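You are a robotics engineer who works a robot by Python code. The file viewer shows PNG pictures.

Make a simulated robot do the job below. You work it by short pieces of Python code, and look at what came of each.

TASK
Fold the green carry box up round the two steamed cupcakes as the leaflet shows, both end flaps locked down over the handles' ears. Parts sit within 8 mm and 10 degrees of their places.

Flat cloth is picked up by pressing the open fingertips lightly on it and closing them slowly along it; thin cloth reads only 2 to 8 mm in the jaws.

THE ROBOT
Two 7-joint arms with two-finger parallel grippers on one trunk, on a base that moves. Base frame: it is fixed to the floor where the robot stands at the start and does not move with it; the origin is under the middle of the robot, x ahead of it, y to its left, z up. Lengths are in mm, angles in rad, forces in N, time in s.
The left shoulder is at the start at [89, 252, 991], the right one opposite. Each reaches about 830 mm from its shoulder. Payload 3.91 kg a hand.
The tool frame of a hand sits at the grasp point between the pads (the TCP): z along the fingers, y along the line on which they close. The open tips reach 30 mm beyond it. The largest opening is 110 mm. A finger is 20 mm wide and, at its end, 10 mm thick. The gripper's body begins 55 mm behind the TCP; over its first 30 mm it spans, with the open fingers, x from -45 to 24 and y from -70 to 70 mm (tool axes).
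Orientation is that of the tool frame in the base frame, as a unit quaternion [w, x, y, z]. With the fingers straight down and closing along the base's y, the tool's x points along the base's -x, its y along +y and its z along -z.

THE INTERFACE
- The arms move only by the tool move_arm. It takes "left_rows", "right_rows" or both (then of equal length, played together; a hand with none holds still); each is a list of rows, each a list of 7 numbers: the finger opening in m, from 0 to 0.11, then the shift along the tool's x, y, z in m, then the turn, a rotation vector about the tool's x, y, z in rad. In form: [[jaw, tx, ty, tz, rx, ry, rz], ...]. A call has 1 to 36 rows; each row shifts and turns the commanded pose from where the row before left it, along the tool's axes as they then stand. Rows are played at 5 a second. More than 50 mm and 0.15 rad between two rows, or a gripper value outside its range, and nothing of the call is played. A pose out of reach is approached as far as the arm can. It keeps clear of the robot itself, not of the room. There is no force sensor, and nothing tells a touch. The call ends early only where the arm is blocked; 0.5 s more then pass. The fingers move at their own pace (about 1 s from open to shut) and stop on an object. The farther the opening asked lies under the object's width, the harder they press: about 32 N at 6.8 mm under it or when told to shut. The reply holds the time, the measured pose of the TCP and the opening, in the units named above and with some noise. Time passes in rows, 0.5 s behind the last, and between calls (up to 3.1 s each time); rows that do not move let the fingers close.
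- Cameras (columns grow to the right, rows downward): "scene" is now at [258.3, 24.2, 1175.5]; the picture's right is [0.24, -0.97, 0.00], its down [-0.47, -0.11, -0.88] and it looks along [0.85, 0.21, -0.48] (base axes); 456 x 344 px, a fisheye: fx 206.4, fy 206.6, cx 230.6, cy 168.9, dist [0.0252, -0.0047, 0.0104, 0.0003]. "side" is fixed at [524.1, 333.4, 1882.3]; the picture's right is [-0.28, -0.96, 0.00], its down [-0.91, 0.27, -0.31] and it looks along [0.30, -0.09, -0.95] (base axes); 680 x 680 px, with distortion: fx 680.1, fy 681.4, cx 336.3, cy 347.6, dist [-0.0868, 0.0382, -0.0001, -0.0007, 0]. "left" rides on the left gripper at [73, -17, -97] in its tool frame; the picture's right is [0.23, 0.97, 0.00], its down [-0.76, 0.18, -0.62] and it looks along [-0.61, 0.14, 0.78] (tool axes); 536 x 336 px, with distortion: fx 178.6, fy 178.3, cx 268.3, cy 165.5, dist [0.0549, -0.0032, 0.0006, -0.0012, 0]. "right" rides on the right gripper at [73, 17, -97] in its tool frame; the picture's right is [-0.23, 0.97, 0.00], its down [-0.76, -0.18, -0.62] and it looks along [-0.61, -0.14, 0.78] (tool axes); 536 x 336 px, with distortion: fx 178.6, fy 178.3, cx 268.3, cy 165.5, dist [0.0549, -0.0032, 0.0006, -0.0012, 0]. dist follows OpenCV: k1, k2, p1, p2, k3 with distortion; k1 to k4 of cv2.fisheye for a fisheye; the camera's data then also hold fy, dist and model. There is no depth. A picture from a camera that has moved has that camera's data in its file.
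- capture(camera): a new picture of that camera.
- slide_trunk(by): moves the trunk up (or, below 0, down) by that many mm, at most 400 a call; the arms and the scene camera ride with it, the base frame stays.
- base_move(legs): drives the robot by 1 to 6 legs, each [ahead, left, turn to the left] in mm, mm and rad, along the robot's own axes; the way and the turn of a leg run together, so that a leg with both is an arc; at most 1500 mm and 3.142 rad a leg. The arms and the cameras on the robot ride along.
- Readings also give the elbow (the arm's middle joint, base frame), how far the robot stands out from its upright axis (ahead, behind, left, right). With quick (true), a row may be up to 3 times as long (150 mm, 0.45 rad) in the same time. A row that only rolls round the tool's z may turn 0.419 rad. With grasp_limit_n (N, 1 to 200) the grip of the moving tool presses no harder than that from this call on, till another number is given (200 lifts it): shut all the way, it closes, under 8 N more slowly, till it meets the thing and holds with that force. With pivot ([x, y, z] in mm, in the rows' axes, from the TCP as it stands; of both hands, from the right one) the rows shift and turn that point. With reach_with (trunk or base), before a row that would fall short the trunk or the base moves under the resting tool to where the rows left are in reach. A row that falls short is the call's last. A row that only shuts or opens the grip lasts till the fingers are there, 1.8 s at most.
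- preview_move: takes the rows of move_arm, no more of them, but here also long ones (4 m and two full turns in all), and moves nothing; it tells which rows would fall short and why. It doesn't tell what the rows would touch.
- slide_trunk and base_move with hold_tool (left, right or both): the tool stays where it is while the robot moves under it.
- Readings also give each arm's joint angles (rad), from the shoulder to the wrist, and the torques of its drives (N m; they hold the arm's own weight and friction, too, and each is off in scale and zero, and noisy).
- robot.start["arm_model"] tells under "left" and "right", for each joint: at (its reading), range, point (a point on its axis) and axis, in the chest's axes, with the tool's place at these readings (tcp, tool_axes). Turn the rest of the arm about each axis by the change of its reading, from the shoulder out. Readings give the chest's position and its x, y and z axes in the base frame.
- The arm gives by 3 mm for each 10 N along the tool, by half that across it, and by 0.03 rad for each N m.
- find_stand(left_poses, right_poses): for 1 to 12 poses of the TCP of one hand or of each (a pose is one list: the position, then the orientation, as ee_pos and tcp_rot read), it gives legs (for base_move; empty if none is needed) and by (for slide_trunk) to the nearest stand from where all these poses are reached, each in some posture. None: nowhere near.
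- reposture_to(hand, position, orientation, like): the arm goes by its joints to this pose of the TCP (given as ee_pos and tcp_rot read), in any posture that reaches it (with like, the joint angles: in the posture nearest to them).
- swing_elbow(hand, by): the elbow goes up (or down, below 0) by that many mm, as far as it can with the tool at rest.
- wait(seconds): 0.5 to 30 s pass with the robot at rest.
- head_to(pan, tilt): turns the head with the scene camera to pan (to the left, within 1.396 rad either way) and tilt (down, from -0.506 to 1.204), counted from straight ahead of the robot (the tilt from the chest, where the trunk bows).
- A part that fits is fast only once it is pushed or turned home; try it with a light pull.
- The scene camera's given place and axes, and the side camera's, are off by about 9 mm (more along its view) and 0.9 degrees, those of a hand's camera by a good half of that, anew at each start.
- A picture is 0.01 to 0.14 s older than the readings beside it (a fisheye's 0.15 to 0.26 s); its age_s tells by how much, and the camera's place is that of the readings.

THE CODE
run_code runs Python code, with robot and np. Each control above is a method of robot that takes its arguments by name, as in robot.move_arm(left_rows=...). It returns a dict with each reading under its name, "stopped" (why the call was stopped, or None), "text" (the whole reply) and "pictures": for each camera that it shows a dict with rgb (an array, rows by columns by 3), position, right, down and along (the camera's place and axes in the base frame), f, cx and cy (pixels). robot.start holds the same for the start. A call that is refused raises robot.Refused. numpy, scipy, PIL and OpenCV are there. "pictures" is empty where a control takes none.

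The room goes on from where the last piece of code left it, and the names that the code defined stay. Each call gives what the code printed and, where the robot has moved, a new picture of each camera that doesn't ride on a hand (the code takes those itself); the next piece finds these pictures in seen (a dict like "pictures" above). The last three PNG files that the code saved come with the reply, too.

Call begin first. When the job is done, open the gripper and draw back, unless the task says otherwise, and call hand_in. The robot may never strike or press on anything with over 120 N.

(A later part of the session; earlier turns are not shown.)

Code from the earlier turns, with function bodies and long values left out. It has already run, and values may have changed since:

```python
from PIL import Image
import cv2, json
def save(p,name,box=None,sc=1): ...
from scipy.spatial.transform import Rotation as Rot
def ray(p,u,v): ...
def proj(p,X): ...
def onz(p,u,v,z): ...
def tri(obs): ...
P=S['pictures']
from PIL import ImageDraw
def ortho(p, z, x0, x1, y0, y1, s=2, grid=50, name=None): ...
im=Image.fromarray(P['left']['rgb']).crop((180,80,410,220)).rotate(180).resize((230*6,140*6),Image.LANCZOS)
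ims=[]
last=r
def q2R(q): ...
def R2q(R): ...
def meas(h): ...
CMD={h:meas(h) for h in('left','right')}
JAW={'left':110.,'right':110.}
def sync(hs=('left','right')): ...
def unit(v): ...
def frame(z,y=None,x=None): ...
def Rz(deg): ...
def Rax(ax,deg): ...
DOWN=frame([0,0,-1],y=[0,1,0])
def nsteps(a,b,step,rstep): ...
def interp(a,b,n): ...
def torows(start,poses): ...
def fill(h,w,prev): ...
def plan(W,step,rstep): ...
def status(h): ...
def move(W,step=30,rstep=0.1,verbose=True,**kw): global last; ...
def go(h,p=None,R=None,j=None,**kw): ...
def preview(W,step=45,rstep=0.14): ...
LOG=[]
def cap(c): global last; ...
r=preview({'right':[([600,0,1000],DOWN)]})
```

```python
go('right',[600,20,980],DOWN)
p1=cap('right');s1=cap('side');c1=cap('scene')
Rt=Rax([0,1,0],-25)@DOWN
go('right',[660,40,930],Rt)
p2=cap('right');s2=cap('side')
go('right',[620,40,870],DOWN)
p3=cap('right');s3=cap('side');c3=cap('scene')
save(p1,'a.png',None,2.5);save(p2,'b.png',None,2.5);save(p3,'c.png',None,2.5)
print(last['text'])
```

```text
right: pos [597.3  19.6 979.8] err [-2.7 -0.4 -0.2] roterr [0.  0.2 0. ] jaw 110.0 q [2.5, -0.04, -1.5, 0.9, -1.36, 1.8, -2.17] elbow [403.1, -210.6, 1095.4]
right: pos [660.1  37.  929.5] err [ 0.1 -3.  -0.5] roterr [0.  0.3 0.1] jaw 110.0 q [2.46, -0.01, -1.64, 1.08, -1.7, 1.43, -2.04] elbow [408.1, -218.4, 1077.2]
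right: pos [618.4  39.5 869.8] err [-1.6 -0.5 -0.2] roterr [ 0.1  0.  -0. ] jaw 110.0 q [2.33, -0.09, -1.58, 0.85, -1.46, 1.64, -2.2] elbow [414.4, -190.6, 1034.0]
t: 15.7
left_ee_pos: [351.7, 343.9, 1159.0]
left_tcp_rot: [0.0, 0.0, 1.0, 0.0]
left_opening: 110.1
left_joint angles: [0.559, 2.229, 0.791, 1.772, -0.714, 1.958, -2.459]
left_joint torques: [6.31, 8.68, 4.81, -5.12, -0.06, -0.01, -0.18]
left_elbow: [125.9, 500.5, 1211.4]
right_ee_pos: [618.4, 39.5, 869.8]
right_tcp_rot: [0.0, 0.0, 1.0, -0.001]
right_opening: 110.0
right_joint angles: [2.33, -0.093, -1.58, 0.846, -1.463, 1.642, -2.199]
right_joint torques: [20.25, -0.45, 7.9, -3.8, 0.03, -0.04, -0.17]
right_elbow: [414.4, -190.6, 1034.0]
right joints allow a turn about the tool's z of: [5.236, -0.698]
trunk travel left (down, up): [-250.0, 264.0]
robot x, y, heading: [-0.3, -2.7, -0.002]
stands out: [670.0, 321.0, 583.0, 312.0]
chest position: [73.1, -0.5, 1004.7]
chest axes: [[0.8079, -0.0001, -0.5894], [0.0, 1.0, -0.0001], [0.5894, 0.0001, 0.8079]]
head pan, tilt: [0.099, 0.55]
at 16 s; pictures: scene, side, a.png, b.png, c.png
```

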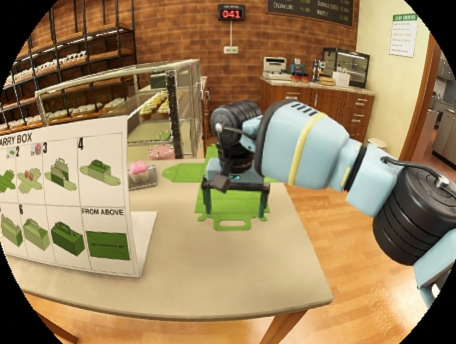

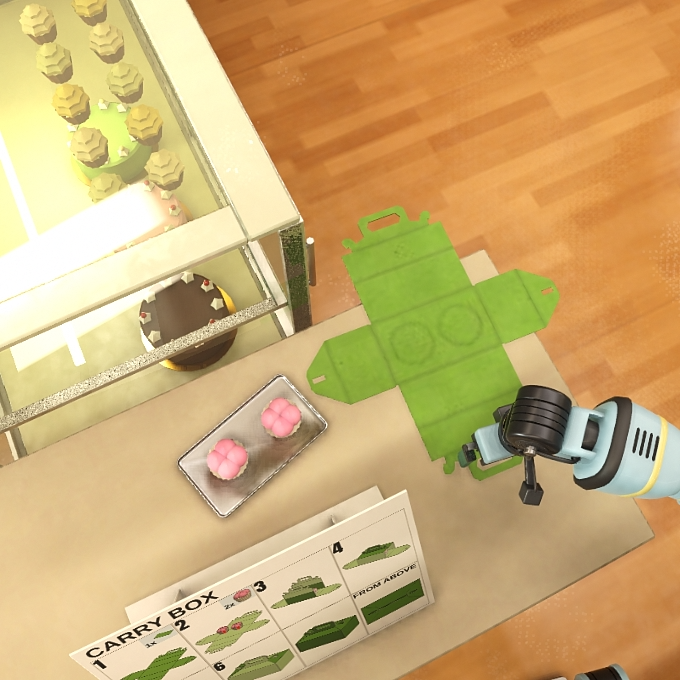

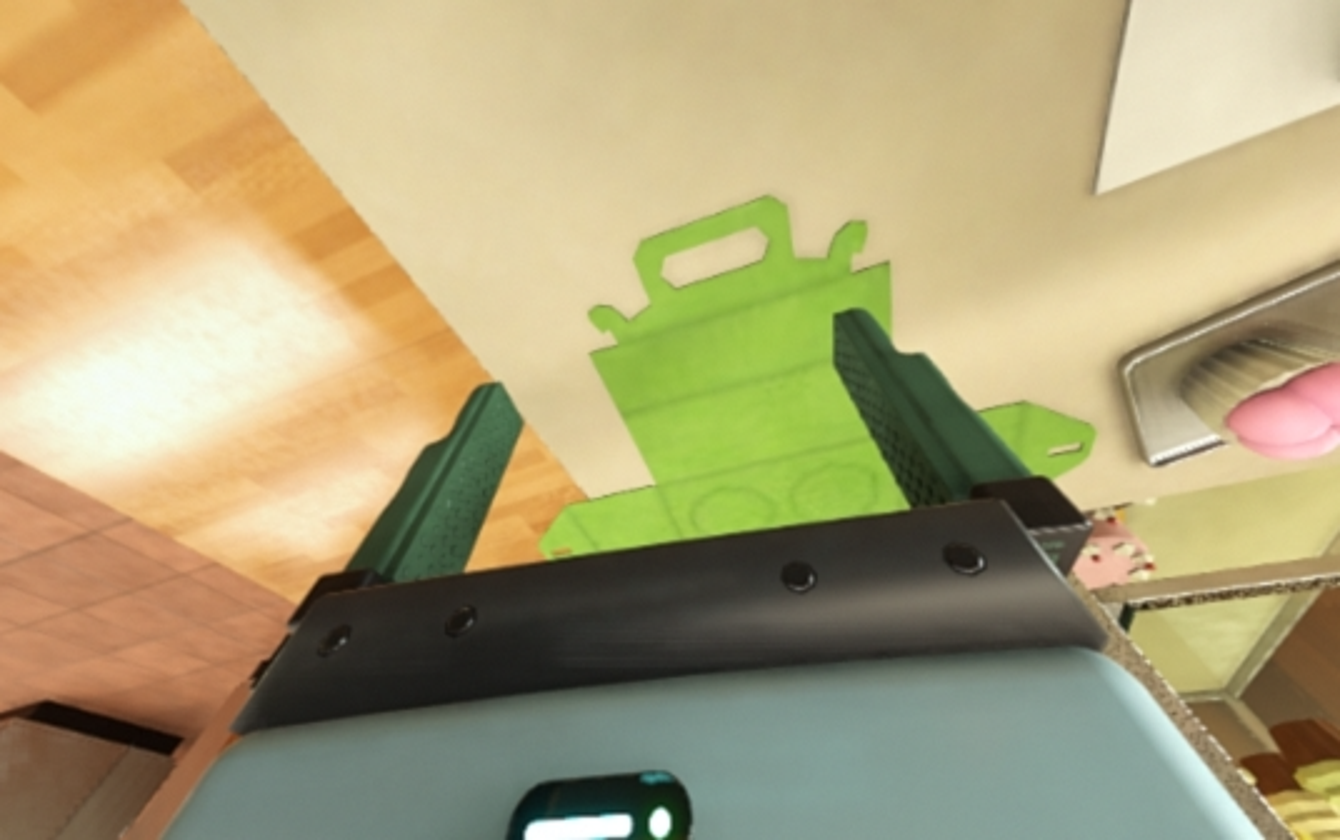

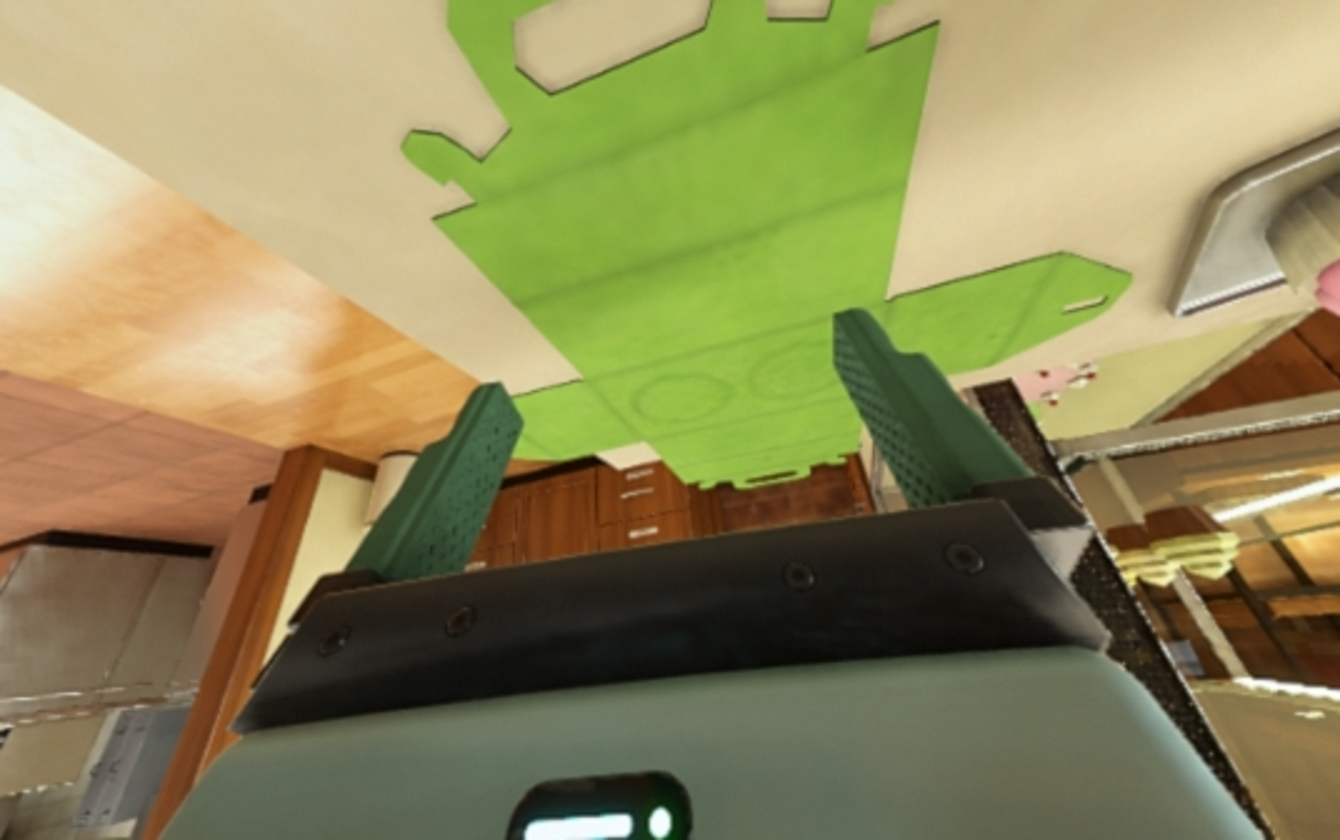

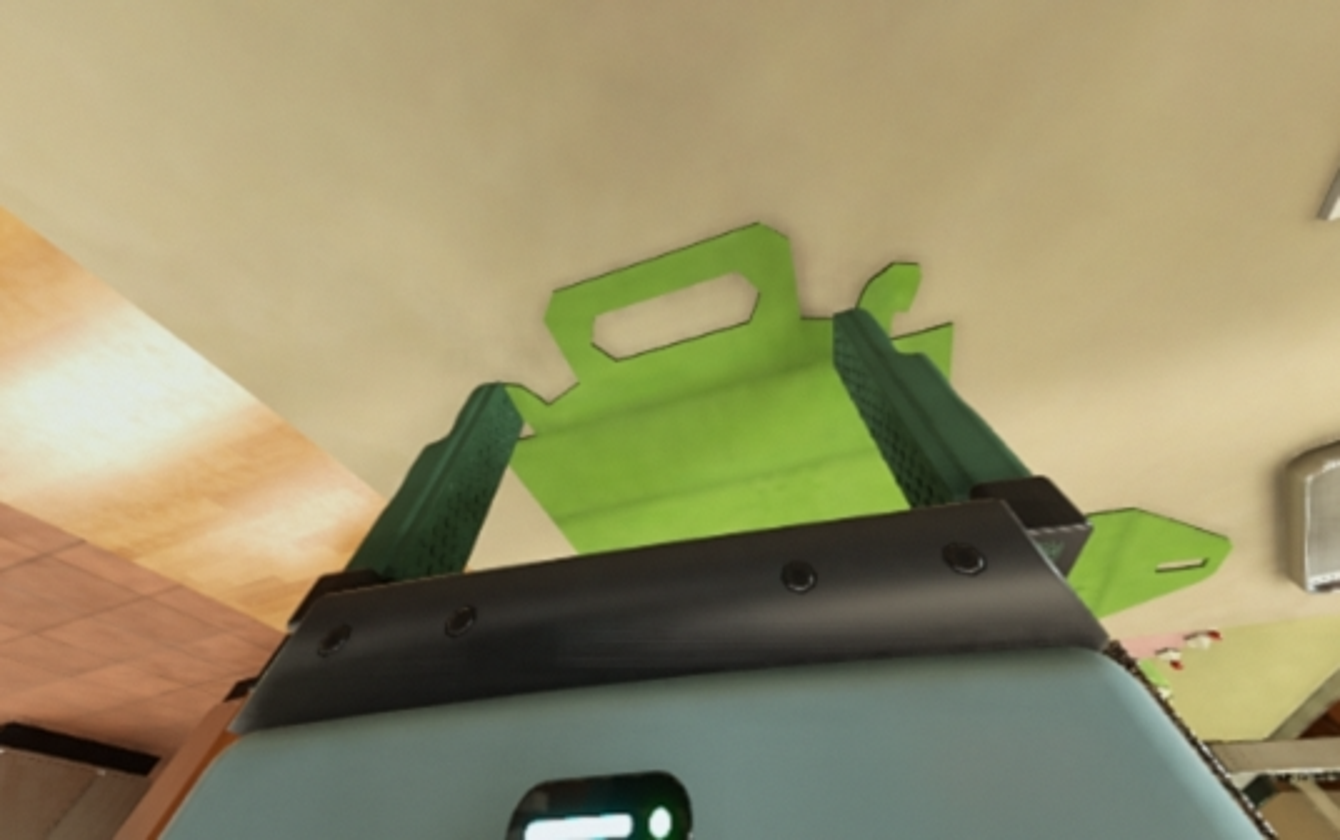

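```python
cal=[p1,p2,p3]
for pos,R in [([600,20,920],Rz(-45)@DOWN),([610,10,900],Rz(-90)@DOWN),([610,20,960],Rz(-135)@DOWN),([610,30,900],Rz(-180)@DOWN),([560,30,1000],Rz(-90)@DOWN),([600,30,880],Rz(25)@Rax([0,1,0],15)@DOWN),([600,20,1000],Rax([0,1,0],-25)@DOWN)]:
    go('right',pos,R,step=40,rstep=0.14); robot.wait(seconds=0.5); last=robot.wait(seconds=0.5)
    cal.append(cap('right'))
def sheet(ps,name,cols=2,sc=1.3):
    ims=[cv2.resize(p['rgb'] if isinstance(p,dict) else p,None,fx=sc,fy=sc,interpolation=cv2.INTER_CUBIC) for p in ps]
    H=max(i.shape[0] for i in ims);W=max(i.shape[1] for i in ims)
    rows=(len(ims)+cols-1)//cols
    o=np.zeros((rows*H,cols*W,3),np.uint8)
    for k,i in enumerate(ims): o[k//cols*H:k//cols*H+i.shape[0],k%cols*W:k%cols*W+i.shape[1]]=i
    Image.fromarray(o).save(name)
sheet(cal[3:],'a.png')
```

```text
right: pos [598.   17.3 919.6] err [-2.  -2.7 -0.4] roterr [-0.2  0.2 -0.1] jaw 110.0 q [2.41, 0.01, -1.55, 1.02, -1.4, 1.7, -1.34] elbow [416.9, -226.3, 1067.2]
right: pos [609.    8.5 898.6] err [-1.  -1.5 -1.4] roterr [ 0.2 -0.1  0.2] jaw 110.0 q [2.42, 0.02, -1.63, 1.0, -1.35, 1.64, -0.59] elbow [413.0, -230.2, 1061.1]
right: pos [610.   18.1 959.3] err [ 0.  -1.9 -0.7] roterr [ 0.4 -0.1  0.3] jaw 110.0 q [2.52, -0.05, -1.62, 0.85, -1.28, 1.73, 0.14] elbow [404.7, -203.6, 1092.2]
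right: pos [608.2  27.9 899.5] err [-1.8 -2.1 -0.5] roterr [ 0.  -0.1  0.2] jaw 110.0 q [2.45, -0.04, -1.7, 0.93, -1.28, 1.61, 0.97] elbow [410.2, -207.7, 1070.3]
right: pos [559.7  29.  998.9] err [-0.3 -1.  -1.1] roterr [-0.1 -0.1  0. ] jaw 110.0 q [2.55, 0.01, -1.5, 1.07, -1.29, 1.79, -0.46] elbow [400.7, -223.4, 1108.8]
right: pos [595.2  28.6 890.1] err [-4.8 -1.4 10.1] roterr [-1.8 -1.  11.2] jaw 110.0 q [2.32, -0.2, -1.51, 0.6, -1.42, 1.91, -2.54] elbow [407.3, -156.8, 1037.3]
right: pos [ 588.4   20.  1010.8] err [-11.6   0.   10.8] roterr [ 5.5 -1.6 10. ] jaw 110.0 q [2.58, 0.07, -1.52, 1.33, -1.69, 1.69, -1.71] elbow [401.5, -243.4, 1121.0]
at 36 s; pictures: scene, side, a.png
```

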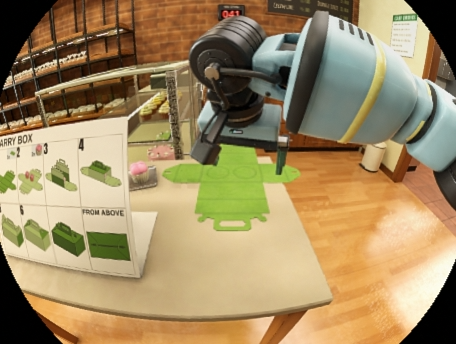

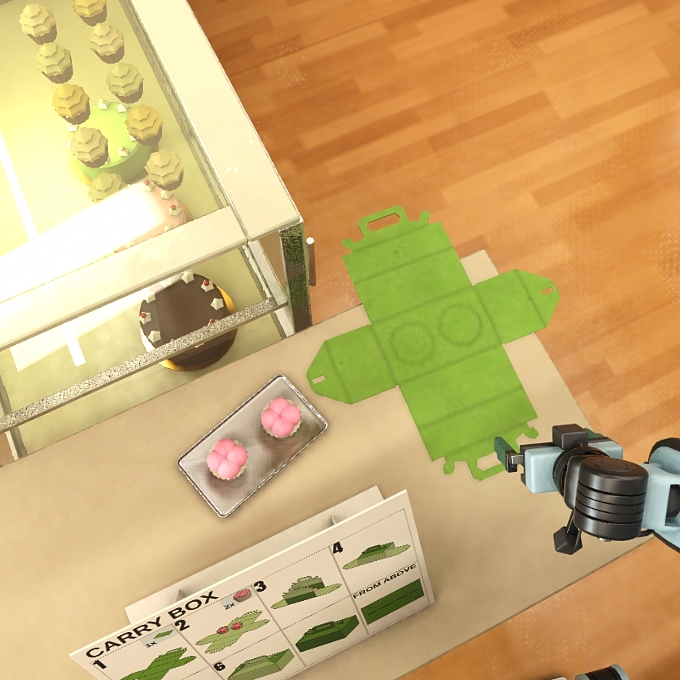

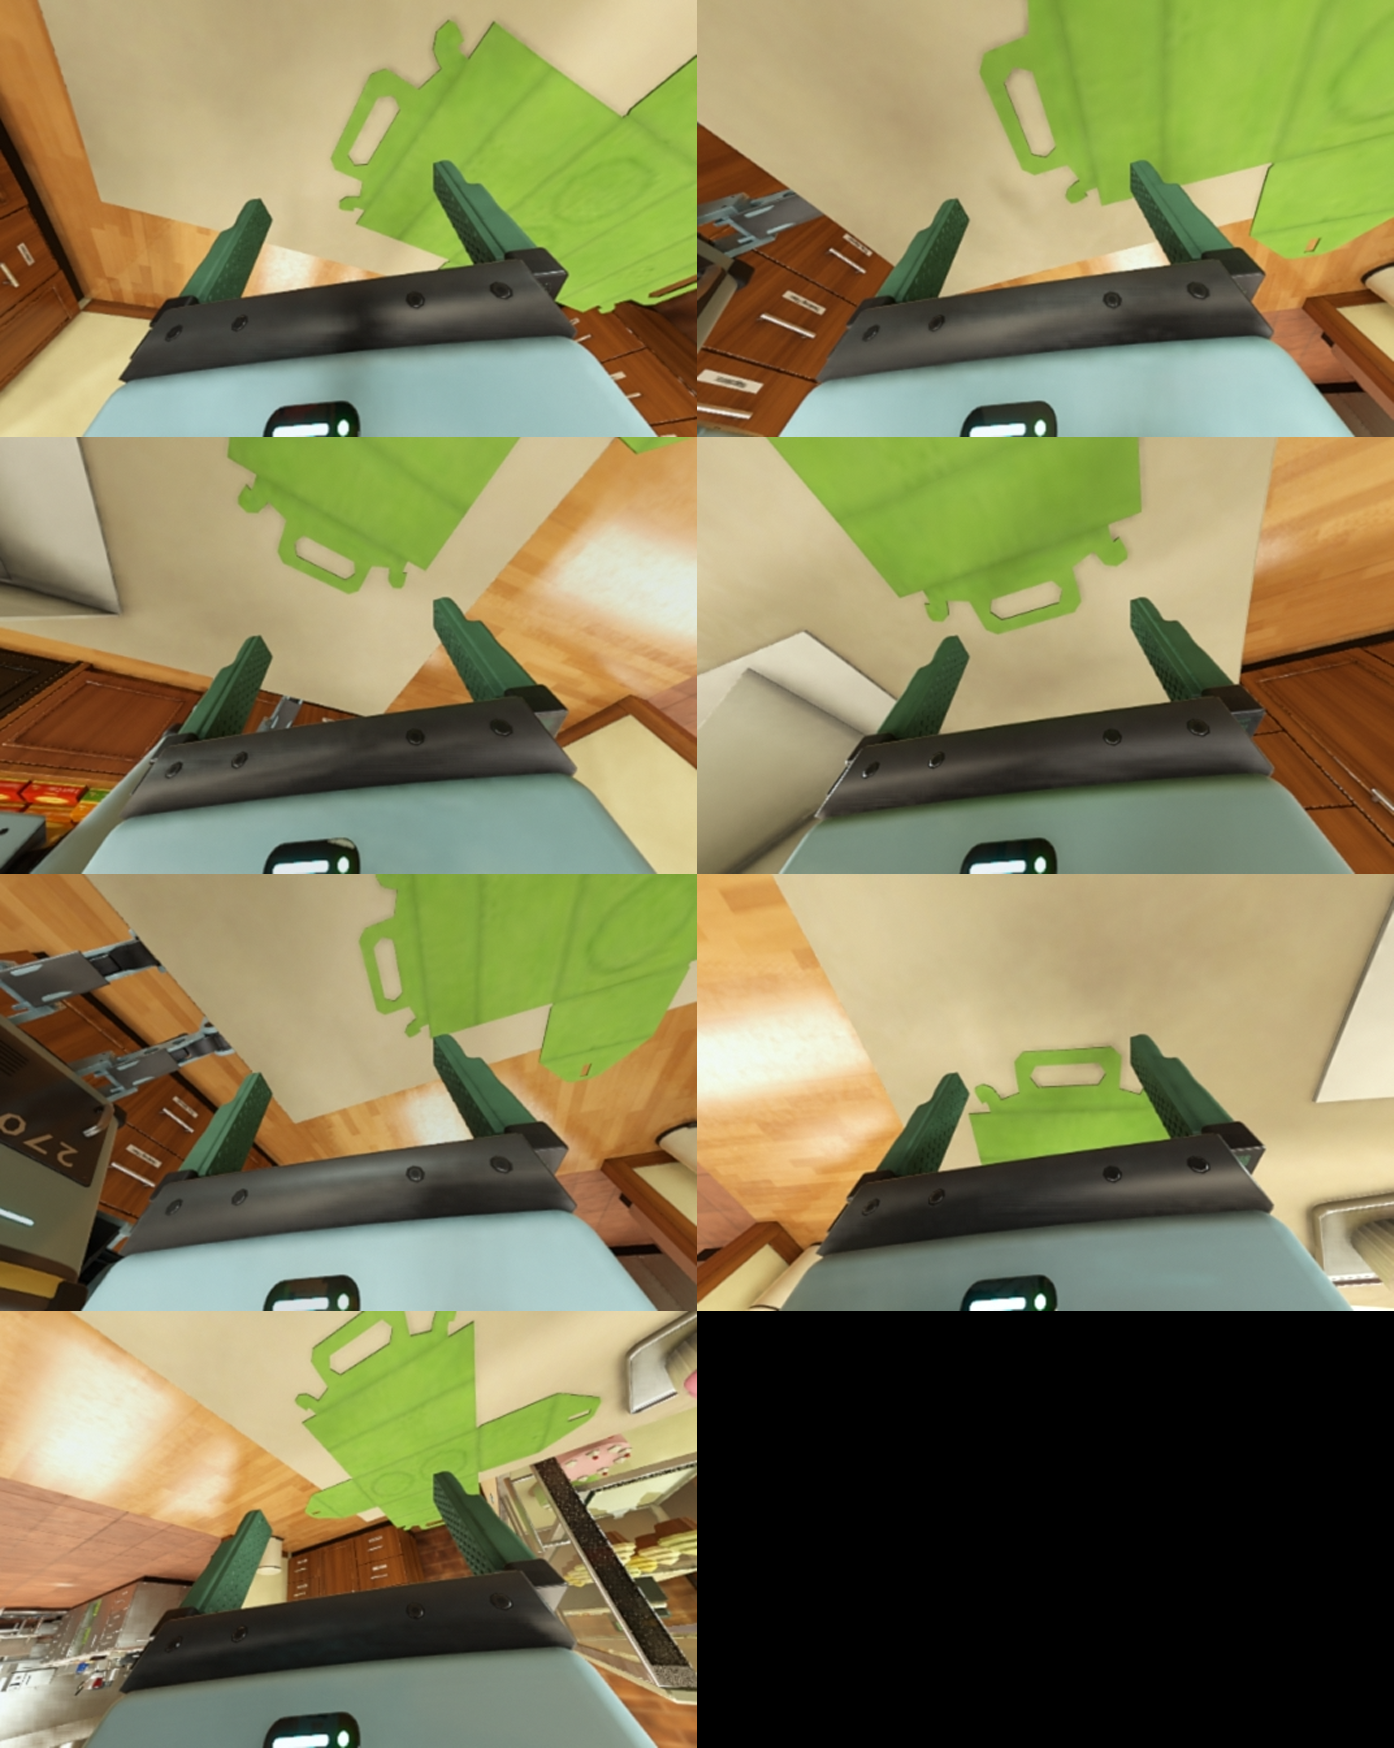

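```python
sync()
def move(W,step=30,rstep=0.1,verbose=True,tol=6,**kw):
    global last
    out=plan(W,step,rstep);hs=list(W);N=len(out[hs[0]])
    for i in range(0,N,36):
        a={h+'_rows':torows(CMD[h],out[h][i:i+36]) for h in hs}
        last=robot.move_arm(**a,**kw)
        for h in hs:
            e=out[h][i:i+36][-1];CMD[h]=(e[0],e[1]);JAW[h]=e[2]
        bad=any(np.linalg.norm(meas(h)[0]-CMD[h][0])>tol or Rot.from_matrix(CMD[h][1].T@meas(h)[1]).magnitude()>0.05 for h in hs)
        extra=[l for l in last['text'].split('\n') if not any(l.startswith(k) for k in('t:','left_','right_','trunk travel','robot x','stands out','chest','head pan','left joints allow','right joints allow'))]
        if extra: print('EXTRA',extra)
        if last['stopped'] or bad:
            print('STOPPED/SHORT',last['stopped']);
            for h in hs: print(status(h))
            sync(hs);return False
    if verbose:
        for h in hs: print(status(h))
    return True
for z in (800,):
    ims=[np.array(ortho(p,z,570,720,-70,170,3,grid=20)) for p in (cal[2],cal[3],cal[4],cal[6],cal[0],P['side'])]
    sheet(ims,'a.png',2,1)
```

```text
at 36 s; pictures: a.png
```

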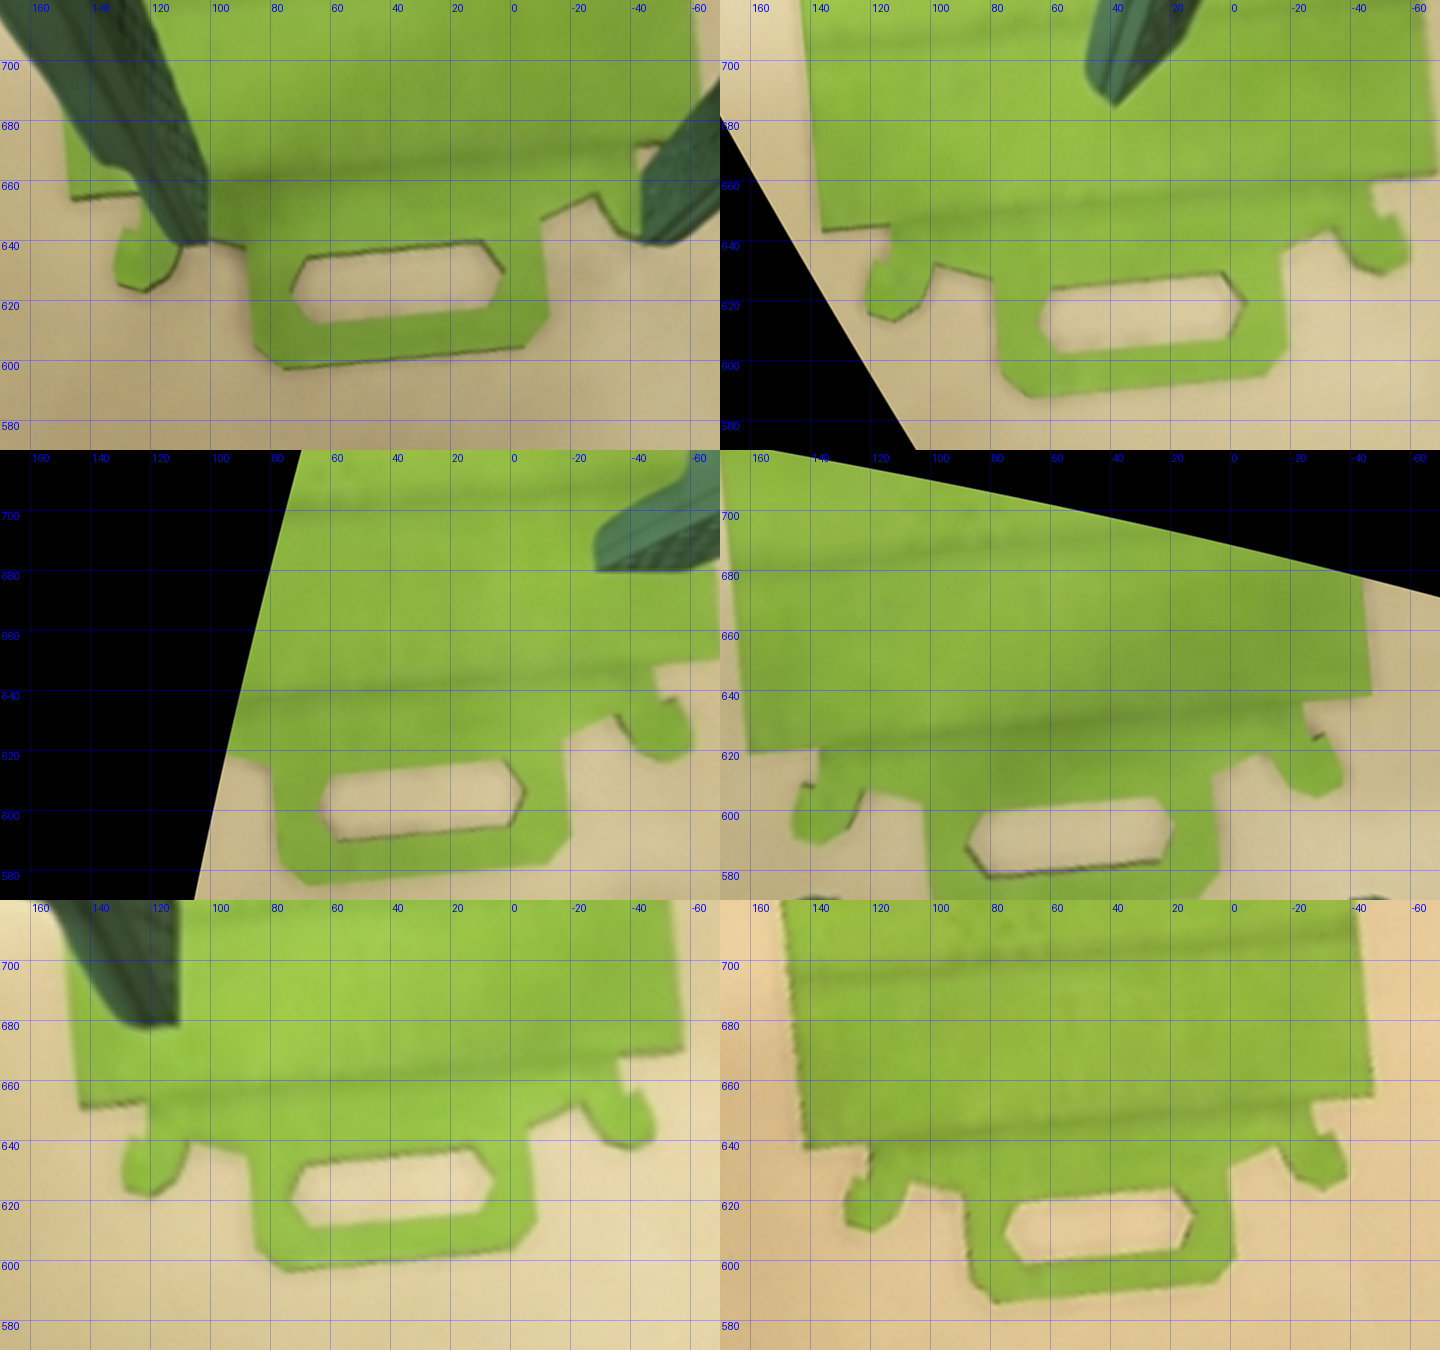

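```python
from scipy.optimize import least_squares
from scipy import ndimage as ndi
def greenness(rgb):
    a=rgb.astype(float); return (a[...,1]-a[...,0])/(a[...,1]+10)
def edgepts(p,maxn=500):
    a=p['rgb'].astype(float);g=greenness(p['rgb'])
    card=(g>0.1)&(a[...,2]<0.62*a[...,1])&(a[...,1]>115)
    back=(g<0.03)&(a[...,0]>130)
    lab,n=ndi.label(card);sz=np.bincount(lab.ravel());sz[0]=0;card=np.isin(lab,np.where(sz>400)[0])
    f=ndi.gaussian_filter(g,0.7)
    th=0.07;pts=[]
    ok=(ndi.distance_transform_edt(~card)<2.6)&(ndi.distance_transform_edt(~back)<2.6)
    d=f-th
    m=(d[:,:-1]*d[:,1:]<0)&ok[:,:-1]&ok[:,1:];v,u=np.nonzero(m);pts.append(np.stack([u+d[v,u]/(d[v,u]-d[v,u+1]),v],1))
    m=(d[:-1]*d[1:]<0)&ok[:-1]&ok[1:];v,u=np.nonzero(m);pts.append(np.stack([u,v+d[v,u]/(d[v,u]-d[v+1,u])],1))
    pts=np.vstack(pts)
    if len(pts)>maxn: pts=pts[np.random.RandomState(0).choice(len(pts),maxn,replace=False)]
    return pts
def norms(p,pts):
    K=np.array([[p['f'],0,p['cx']],[0,p['fy'],p['cy']],[0,0,1.]]);pt=np.array(pts,float)[:,None]
    if p['model']=='fisheye': n=cv2.fisheye.undistortPoints(pt,K,np.array(p['dist'],float))[:,0]
    else: n=cv2.undistortPointsIter(pt,K,np.array(p['dist'],float),None,None,(3,100,1e-9))[:,0]
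    return np.c_[n,np.ones(len(n))]
def camRT(p,off):
    R=np.stack([p['right'],p['down'],p['along']],1)
    return p['position']+R@off[:3],R@Rot.from_rotvec(off[3:]/1000).as_matrix()
OUT0=np.array([(0,244),(35,244),(43,236),(43,206),(60,201),(66,212),(75,217),(82,213),(82,207),(78,201),(73,201),(73,190),(93,190),(93,57),(178,57),(222,17),(226,0)],float)
HOLE0=np.array([(0,231),(25,231),(31,221),(25,211),(0,211)],float)
SLOT0=np.array([(197,0),(197,4.5),(218,4.5),(218,0)],float)
def segs(polys): return np.vstack([np.stack([q[:-1],q[1:]],1) for q in polys])
def sdist(X,Sg):
    a=Sg[:,0];d=Sg[:,1]-a;t=np.clip(((X[:,None]-a)*d).sum(2)/(d*d).sum(1),0,1)
    e=X[:,None]-(a+t[...,None]*d);D=np.linalg.norm(e,axis=2);k=D.argmin(1);i=np.arange(len(X))
    return D[i,k]*np.sign(d[k,0]*e[i,k,1]-d[k,1]*e[i,k,0])
def toblank(X,b):
    c,s=np.cos(b[2]/1000),np.sin(b[2]/1000);d=X[:,:2]-b[:2]
    return np.stack([-s*d[:,0]+c*d[:,1],c*d[:,0]+s*d[:,1]],1)
P['side']['cam']='side';P['scene']['cam']='scene'
views=[P['side']]+cal
E=[norms(p,edgepts(p,1200 if p['cam']=='side' else 450)) for p in views]
sh0=np.r_[OUT0.ravel(),HOLE0.ravel(),SLOT0.ravel()]
def shape(sh):
    s=sh.reshape(-1,2).copy();o,h,t=s[:17],s[17:22],s[22:]
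    o[0,0]=0;o[-1,1]=0;h[0,0]=h[-1,0]=0;t[0,1]=t[-1,1]=0
    return [o,h,t]
def res(x,fs,ret=False):
    b=x[:4];off={'side':x[4:10],'right':x[10:16]};sh=x[16:] if fs else sh0
    Sg=segs(shape(sh));out=[];XX=[]
    for p,n in zip(views,E):
        o,R=camRT(p,off[p['cam']]);d=n@R.T;t=(b[3]-o[2])/d[:,2];X=o+d*t[:,None]
        U=toblank(X,b);XX.append(U)
        w=p['f']/np.abs(t)*np.minimum(1,np.abs(d[:,2])/np.linalg.norm(d,axis=1)*1.2)
        out.append(sdist(np.abs(U),Sg)*np.minimum(w,1.0))
    if ret: return out,XX
    pr=[x[4:7]/9*2,x[7:10]/15*2,x[10:13]/5*2,x[13:16]/9*2]
    if fs: pr.append((sh-sh0)/3)
    return np.concatenate(out+pr)
x=np.r_[832,70,80,820,np.zeros(12)]
for fsn in (5,1.5): x=least_squares(res,x,args=(False,),loss='soft_l1',f_scale=fsn,max_nfev=25).x
print(x)
x=least_squares(res,np.r_[x,sh0],args=(True,),loss='cauchy',f_scale=1,max_nfev=20).x
print(x[:16]);print(shape(x[16:]))
o,XX=res(x,True,True);print([round(float(np.median(np.abs(k))),2) for k in o])
im=Image.new('RGB',(1250,1300),'white');d=ImageDraw.Draw(im)
for k,U in enumerate(XX):
    for u,v in np.abs(U): d.ellipse([u*5-1,1290-v*5-1,u*5+1,1290-v*5+1],fill='red' if k==0 else 'blue')
for q in shape(x[16:]): d.line([(u*5,1290-v*5) for u,v in q],fill='black')
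im.save('a.png');xcal=x
```

```text
[828.6  65.8  99.5 823.8  26.8 -46.9 -10.1 -39.7 -19.1   7.9   0.9  -4.6
  -6.7   2.6   7.5  -0.9]
[832.8  66.3  97.9 820.3 -12.    6.9 -17.6   6.7  11.1  -5.5   1.3  -6.
  -7.9   1.2   6.    0.3]
[array([[  0. , 248.2],
       [ 36. , 248.1],
       [ 44. , 239.9],
       [ 43.8, 211.2],
       [ 60.8, 205.1],
       [ 67.3, 217.3],
       [ 75.7, 221.1],
       [ 83.7, 217.2],
       [ 82.7, 209.1],
       [ 78.9, 201.4],
       [ 75. , 203.8],
       [ 73.3, 191.8],
       [ 94.7, 191.2],
       [ 94.9,  57.9],
       [179.1,  57.3],
       [228.5,  17.1],
       [230.5,   0. ]]), array([[  0. , 235.8],
       [ 26.1, 235.7],
       [ 32.2, 226. ],
       [ 26.2, 215.7],
       [  0. , 215.6]]), array([[241. ,   0. ],
       [149.6,   4.2],
       [234. ,   5.8],
       [215.4,   0. ]])]
[0.23, 0.26, 0.18, 0.13, 0.17, 1.33, 0.46, 0.24, 0.61, 0.18, 0.19]
at 36 s; pictures: a.png
```

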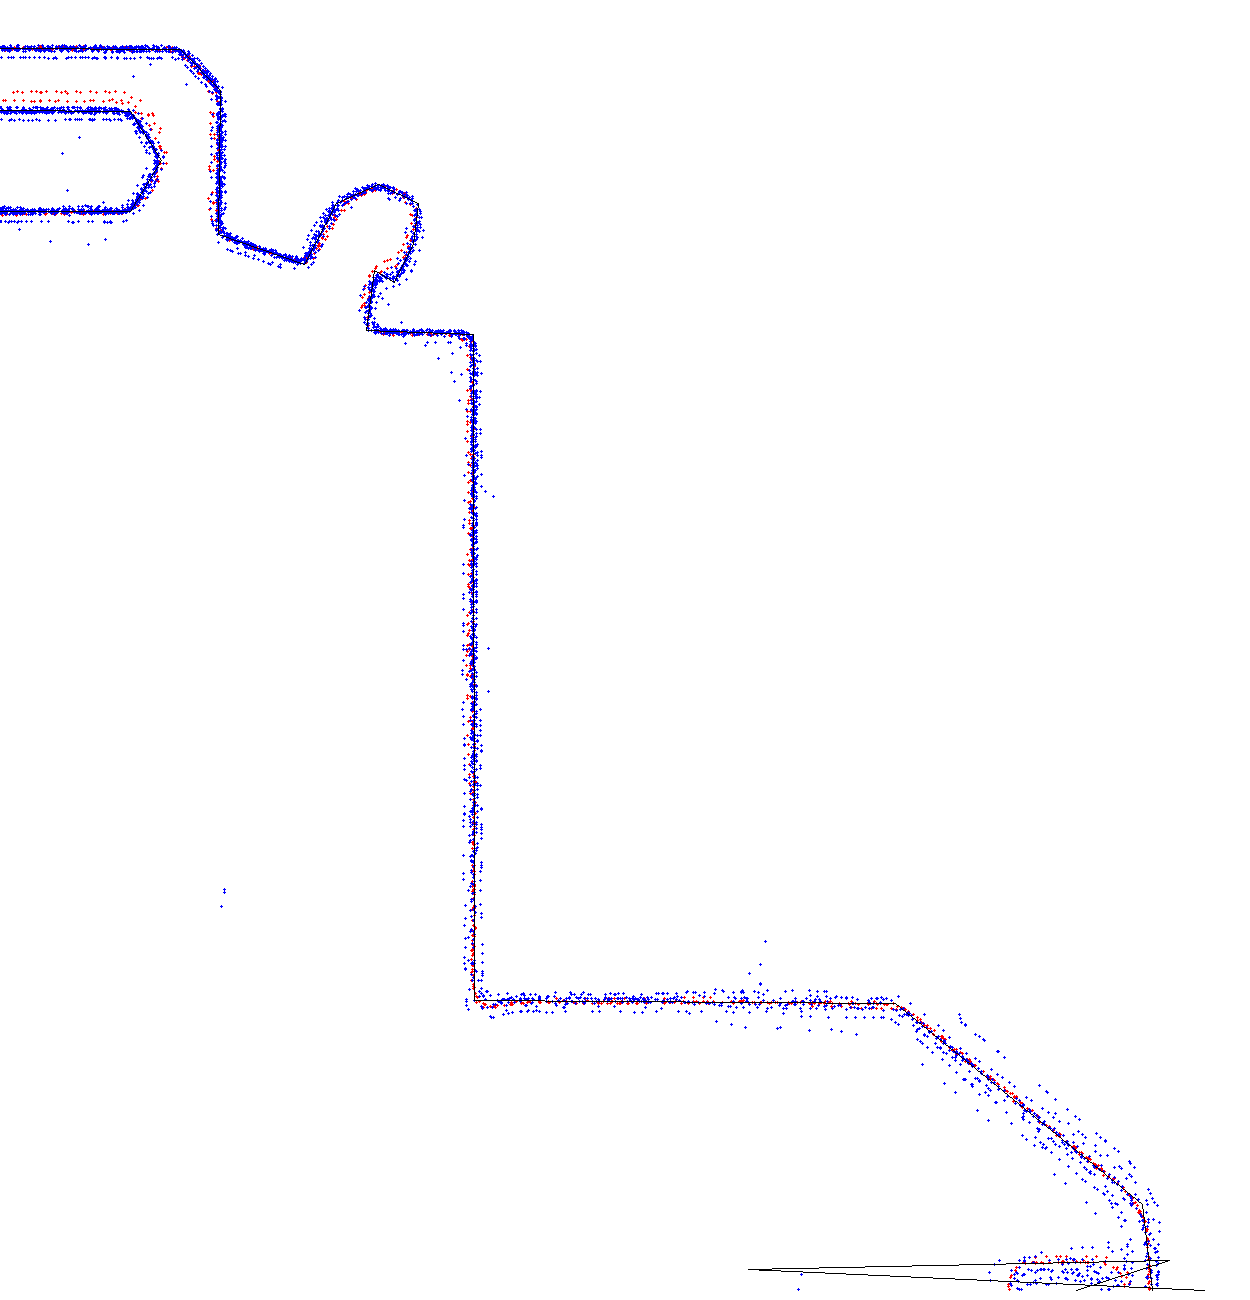

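```python
OFF={'side':xcal[4:10].copy(),'right':xcal[10:16].copy(),'left':np.zeros(6),'scene':np.zeros(6)}
def cor(p):
    o,R=camRT(p,OFF[p['cam']]);q=dict(p);q['position']=o;q['right'],q['down'],q['along']=R.T;return q
go('right',[520,-250,1050],Rz(-90)@DOWN,step=40,rstep=0.14)
go('right',[480,-420,1000],Rz(-180)@DOWN,step=40,rstep=0.14)
a=cap('right')
go('right',[400,-450,950],Rz(-220)@DOWN,step=40,rstep=0.14)
b=cap('right')
save(a,'a.png',None,2.5);save(b,'b.png',None,2.5)
print(last['text'])
```

```text
right: pos [ 521.3 -249.4 1048. ] err [ 1.3  0.6 -2. ] roterr [0. 0. 0.] jaw 110.0 q [2.64, 0.74, -1.46, 1.57, -1.23, 1.96, -0.66] elbow [326.9, -454.2, 1109.7]
right: pos [ 479.6 -419.9  999.5] err [-0.4  0.1 -0.5] roterr [ 0.3 -0.1  0.3] jaw 110.0 q [2.69, 1.17, -1.61, 1.7, -1.32, 1.95, 0.57] elbow [228.3, -548.1, 1067.6]
right: pos [ 400.9 -449.6  949.5] err [ 0.9  0.4 -0.5] roterr [-0.1 -0.2  0.1] jaw 110.0 q [2.66, 1.47, -1.6, 2.0, -1.34, 1.94, 1.28] elbow [146.9, -581.5, 1022.1]
t: 43.4
left_ee_pos: [351.8, 343.9, 1158.9]
left_tcp_rot: [0.0, 0.0, 1.0, 0.0]
left_opening: 110.1
left_joint angles: [0.555, 2.225, 0.787, 1.778, -0.717, 1.953, -2.457]
left_joint torques: [6.53, 8.96, 4.87, -4.97, -0.08, -0.04, -0.21]
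left_elbow: [127.8, 503.0, 1212.9]
right_ee_pos: [400.9, -449.6, 949.5]
right_tcp_rot: [0.0, 0.939, -0.343, -0.002]
right_opening: 110.0
right_joint angles: [2.655, 1.466, -1.597, 1.998, -1.335, 1.941, 1.279]
right_joint torques: [7.75, -6.52, 9.22, -3.61, 0.12, -0.01, -0.19]
right_elbow: [146.9, -581.5, 1022.1]
right joints allow a turn about the tool's z of: [1.745, -4.189]
trunk travel left (down, up): [-254.0, 260.0]
robot x, y, heading: [-0.3, -2.7, -0.002]
stands out: [469.0, 321.0, 583.0, 646.0]
chest position: [72.1, 0.9, 1006.6]
chest axes: [[0.8092, 0.0, -0.5876], [-0.0001, 1.0, -0.0001], [0.5876, 0.0001, 0.8092]]
head pan, tilt: [0.099, 0.55]
at 43 s; pictures: scene, side, a.png, b.png
```

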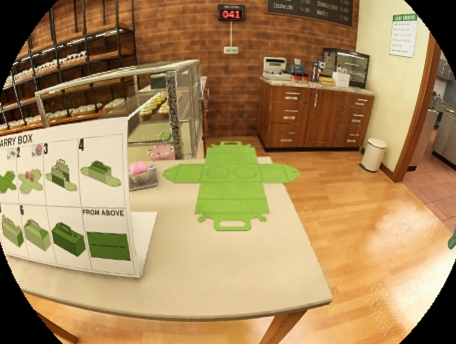

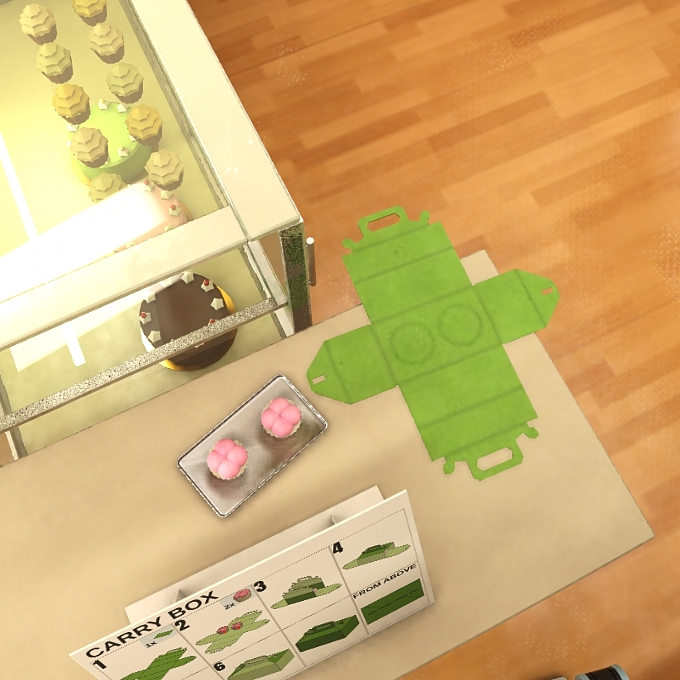

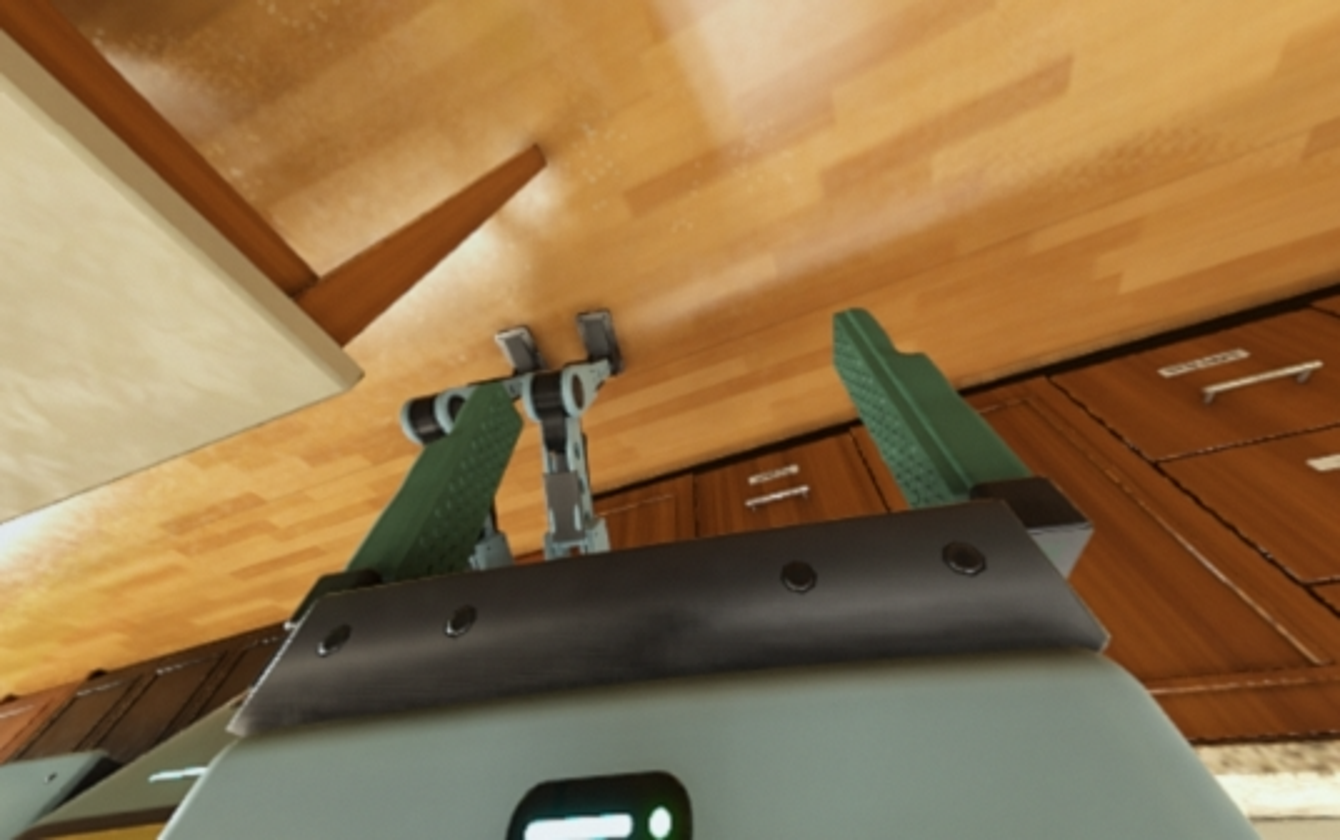

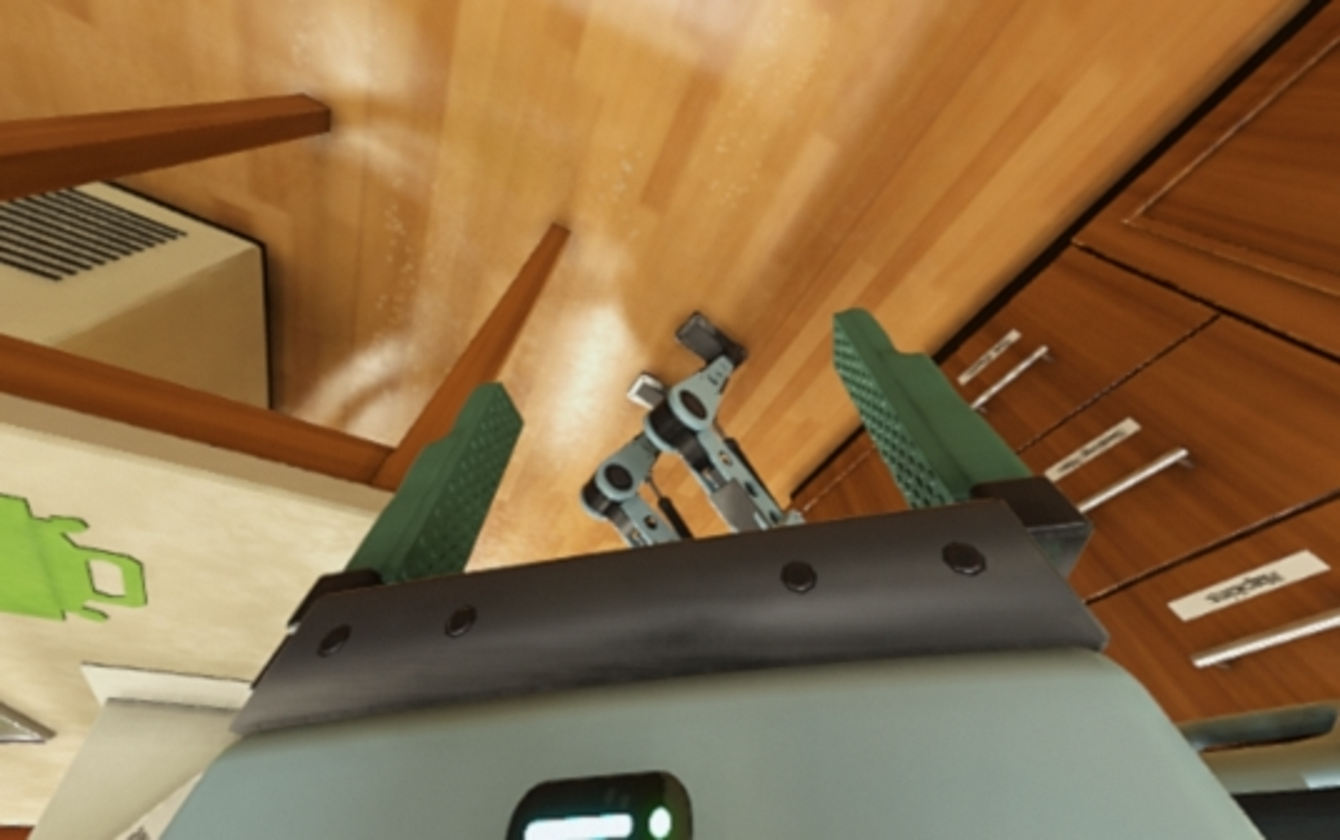

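```python
go('right',[420,-330,1050],Rz(-110)@DOWN,step=40,rstep=0.14)
go('right',[420,-250,1100],DOWN,step=40,rstep=0.14)
last=robot.slide_trunk(by=120);print(last['text']);sync()
```

```text
right: pos [ 421.4 -329.9 1050. ] err [1.4 0.1 0. ] roterr [ 0.3 -0.2  0. ] jaw 110.0 q [2.78, 1.09, -1.51, 1.9, -1.09, 2.01, -0.29] elbow [239.9, -531.4, 1096.7]
right: pos [ 420.6 -248.8 1099. ] err [ 0.6  1.2 -1. ] roterr [ 0.1  0.5 -0.1] jaw 110.0 q [2.83, 0.85, -1.45, 1.8, -0.97, 2.02, -2.02] elbow [280.2, -483.2, 1141.2]
t: 52.0
left_ee_pos: [353.9, 343.9, 1276.4]
left_tcp_rot: [-0.001, 0.0, 1.0, 0.0]
left_opening: 110.1
left_joint angles: [0.367, 2.257, 0.822, 1.703, -0.74, 1.958, -2.489]
left_joint torques: [7.8, 8.9, 5.51, -5.33, 0.03, 0.08, -0.21]
left_elbow: [122.4, 496.4, 1332.3]
right_ee_pos: [421.3, -249.7, 1217.9]
right_tcp_rot: [-0.004, 0.0, 1.0, 0.0]
right_opening: 110.0
right_joint angles: [2.733, 0.812, -1.503, 1.719, -0.997, 2.016, -2.087]
right_joint torques: [13.1, -4.68, 8.87, -5.46, 0.22, 0.02, -0.2]
right_elbow: [264.8, -474.9, 1261.8]
trunk travel left (down, up): [-374.0, 140.0]
robot x, y, heading: [-0.2, -2.7, -0.002]
stands out: [474.0, 300.0, 576.0, 542.0]
chest position: [51.7, -1.4, 1118.3]
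chest axes: [[0.8735, 0.0, -0.4868], [0.0, 1.0, 0.0], [0.4868, 0.0, 0.8735]]
head pan, tilt: [0.099, 0.55]
at 52 s; pictures: scene, side
```

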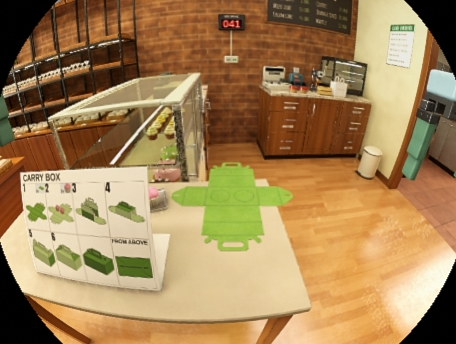

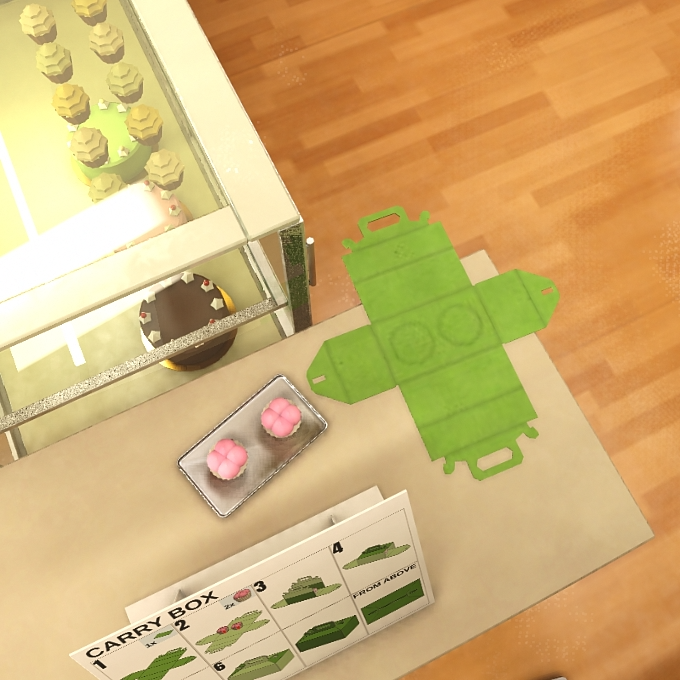

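```python
A=cor(a);B=cor(b)
print('cabinet',onz(A,960/2.5,390/2.5,0),onz(A,1340/2.5,290/2.5,0),onz(A,620/2.5,490/2.5,0),onz(B,1300/2.5,10/2.5,0))
print('legs',onz(B,560/2.5,228/2.5,0),onz(B,322/2.5,110/2.5,0),'case base',onz(B,265/2.5,245/2.5,0))
print('feet',onz(A,595/2.5,312/2.5,0),onz(A,510/2.5,330/2.5,0),onz(B,745/2.5,355/2.5,0))
print('knees',tri([(A,555/2.5,392/2.5),(B,675/2.5,418/2.5)]),tri([(A,425/2.5,418/2.5),(B,605/2.5,490/2.5)]))
sc=cap('scene');sd=cap('side')
SD=cor(sd)
print('table',onz(SD,653,535,820),onz(SD,485,249,820),onz(SD,0,467,820))
save(sc,'a.png',(20,50,320,270),4.5)
save(sd,'b.png',(150,130,400,530),3)
```

```text
cabinet [ -398.5 -1095.1     0. ] [ -284.3 -1888.2     0. ] [-597.7   21.3    0. ] [ -385.3 -1159.8     0. ]
legs [ 456.6 -129.1    0. ] [902.3 -47.    0. ] case base [947.  298.9   0. ]
feet [  90.2 -122.4    0. ] [ 90.6 119.6   0. ] [-100.5 -134.8    0. ]
knees (array([ 137.3, -120.5,  428.3]), [1.7, 1.7]) (array([ 93. , 201.4, 352.3]), [4.7, 4.7])
table [ 420.5 -156.5  820. ] [959.2 -69.7 820. ] [812.4 808.  820. ]
at 52 s; pictures: a.png, b.png
```

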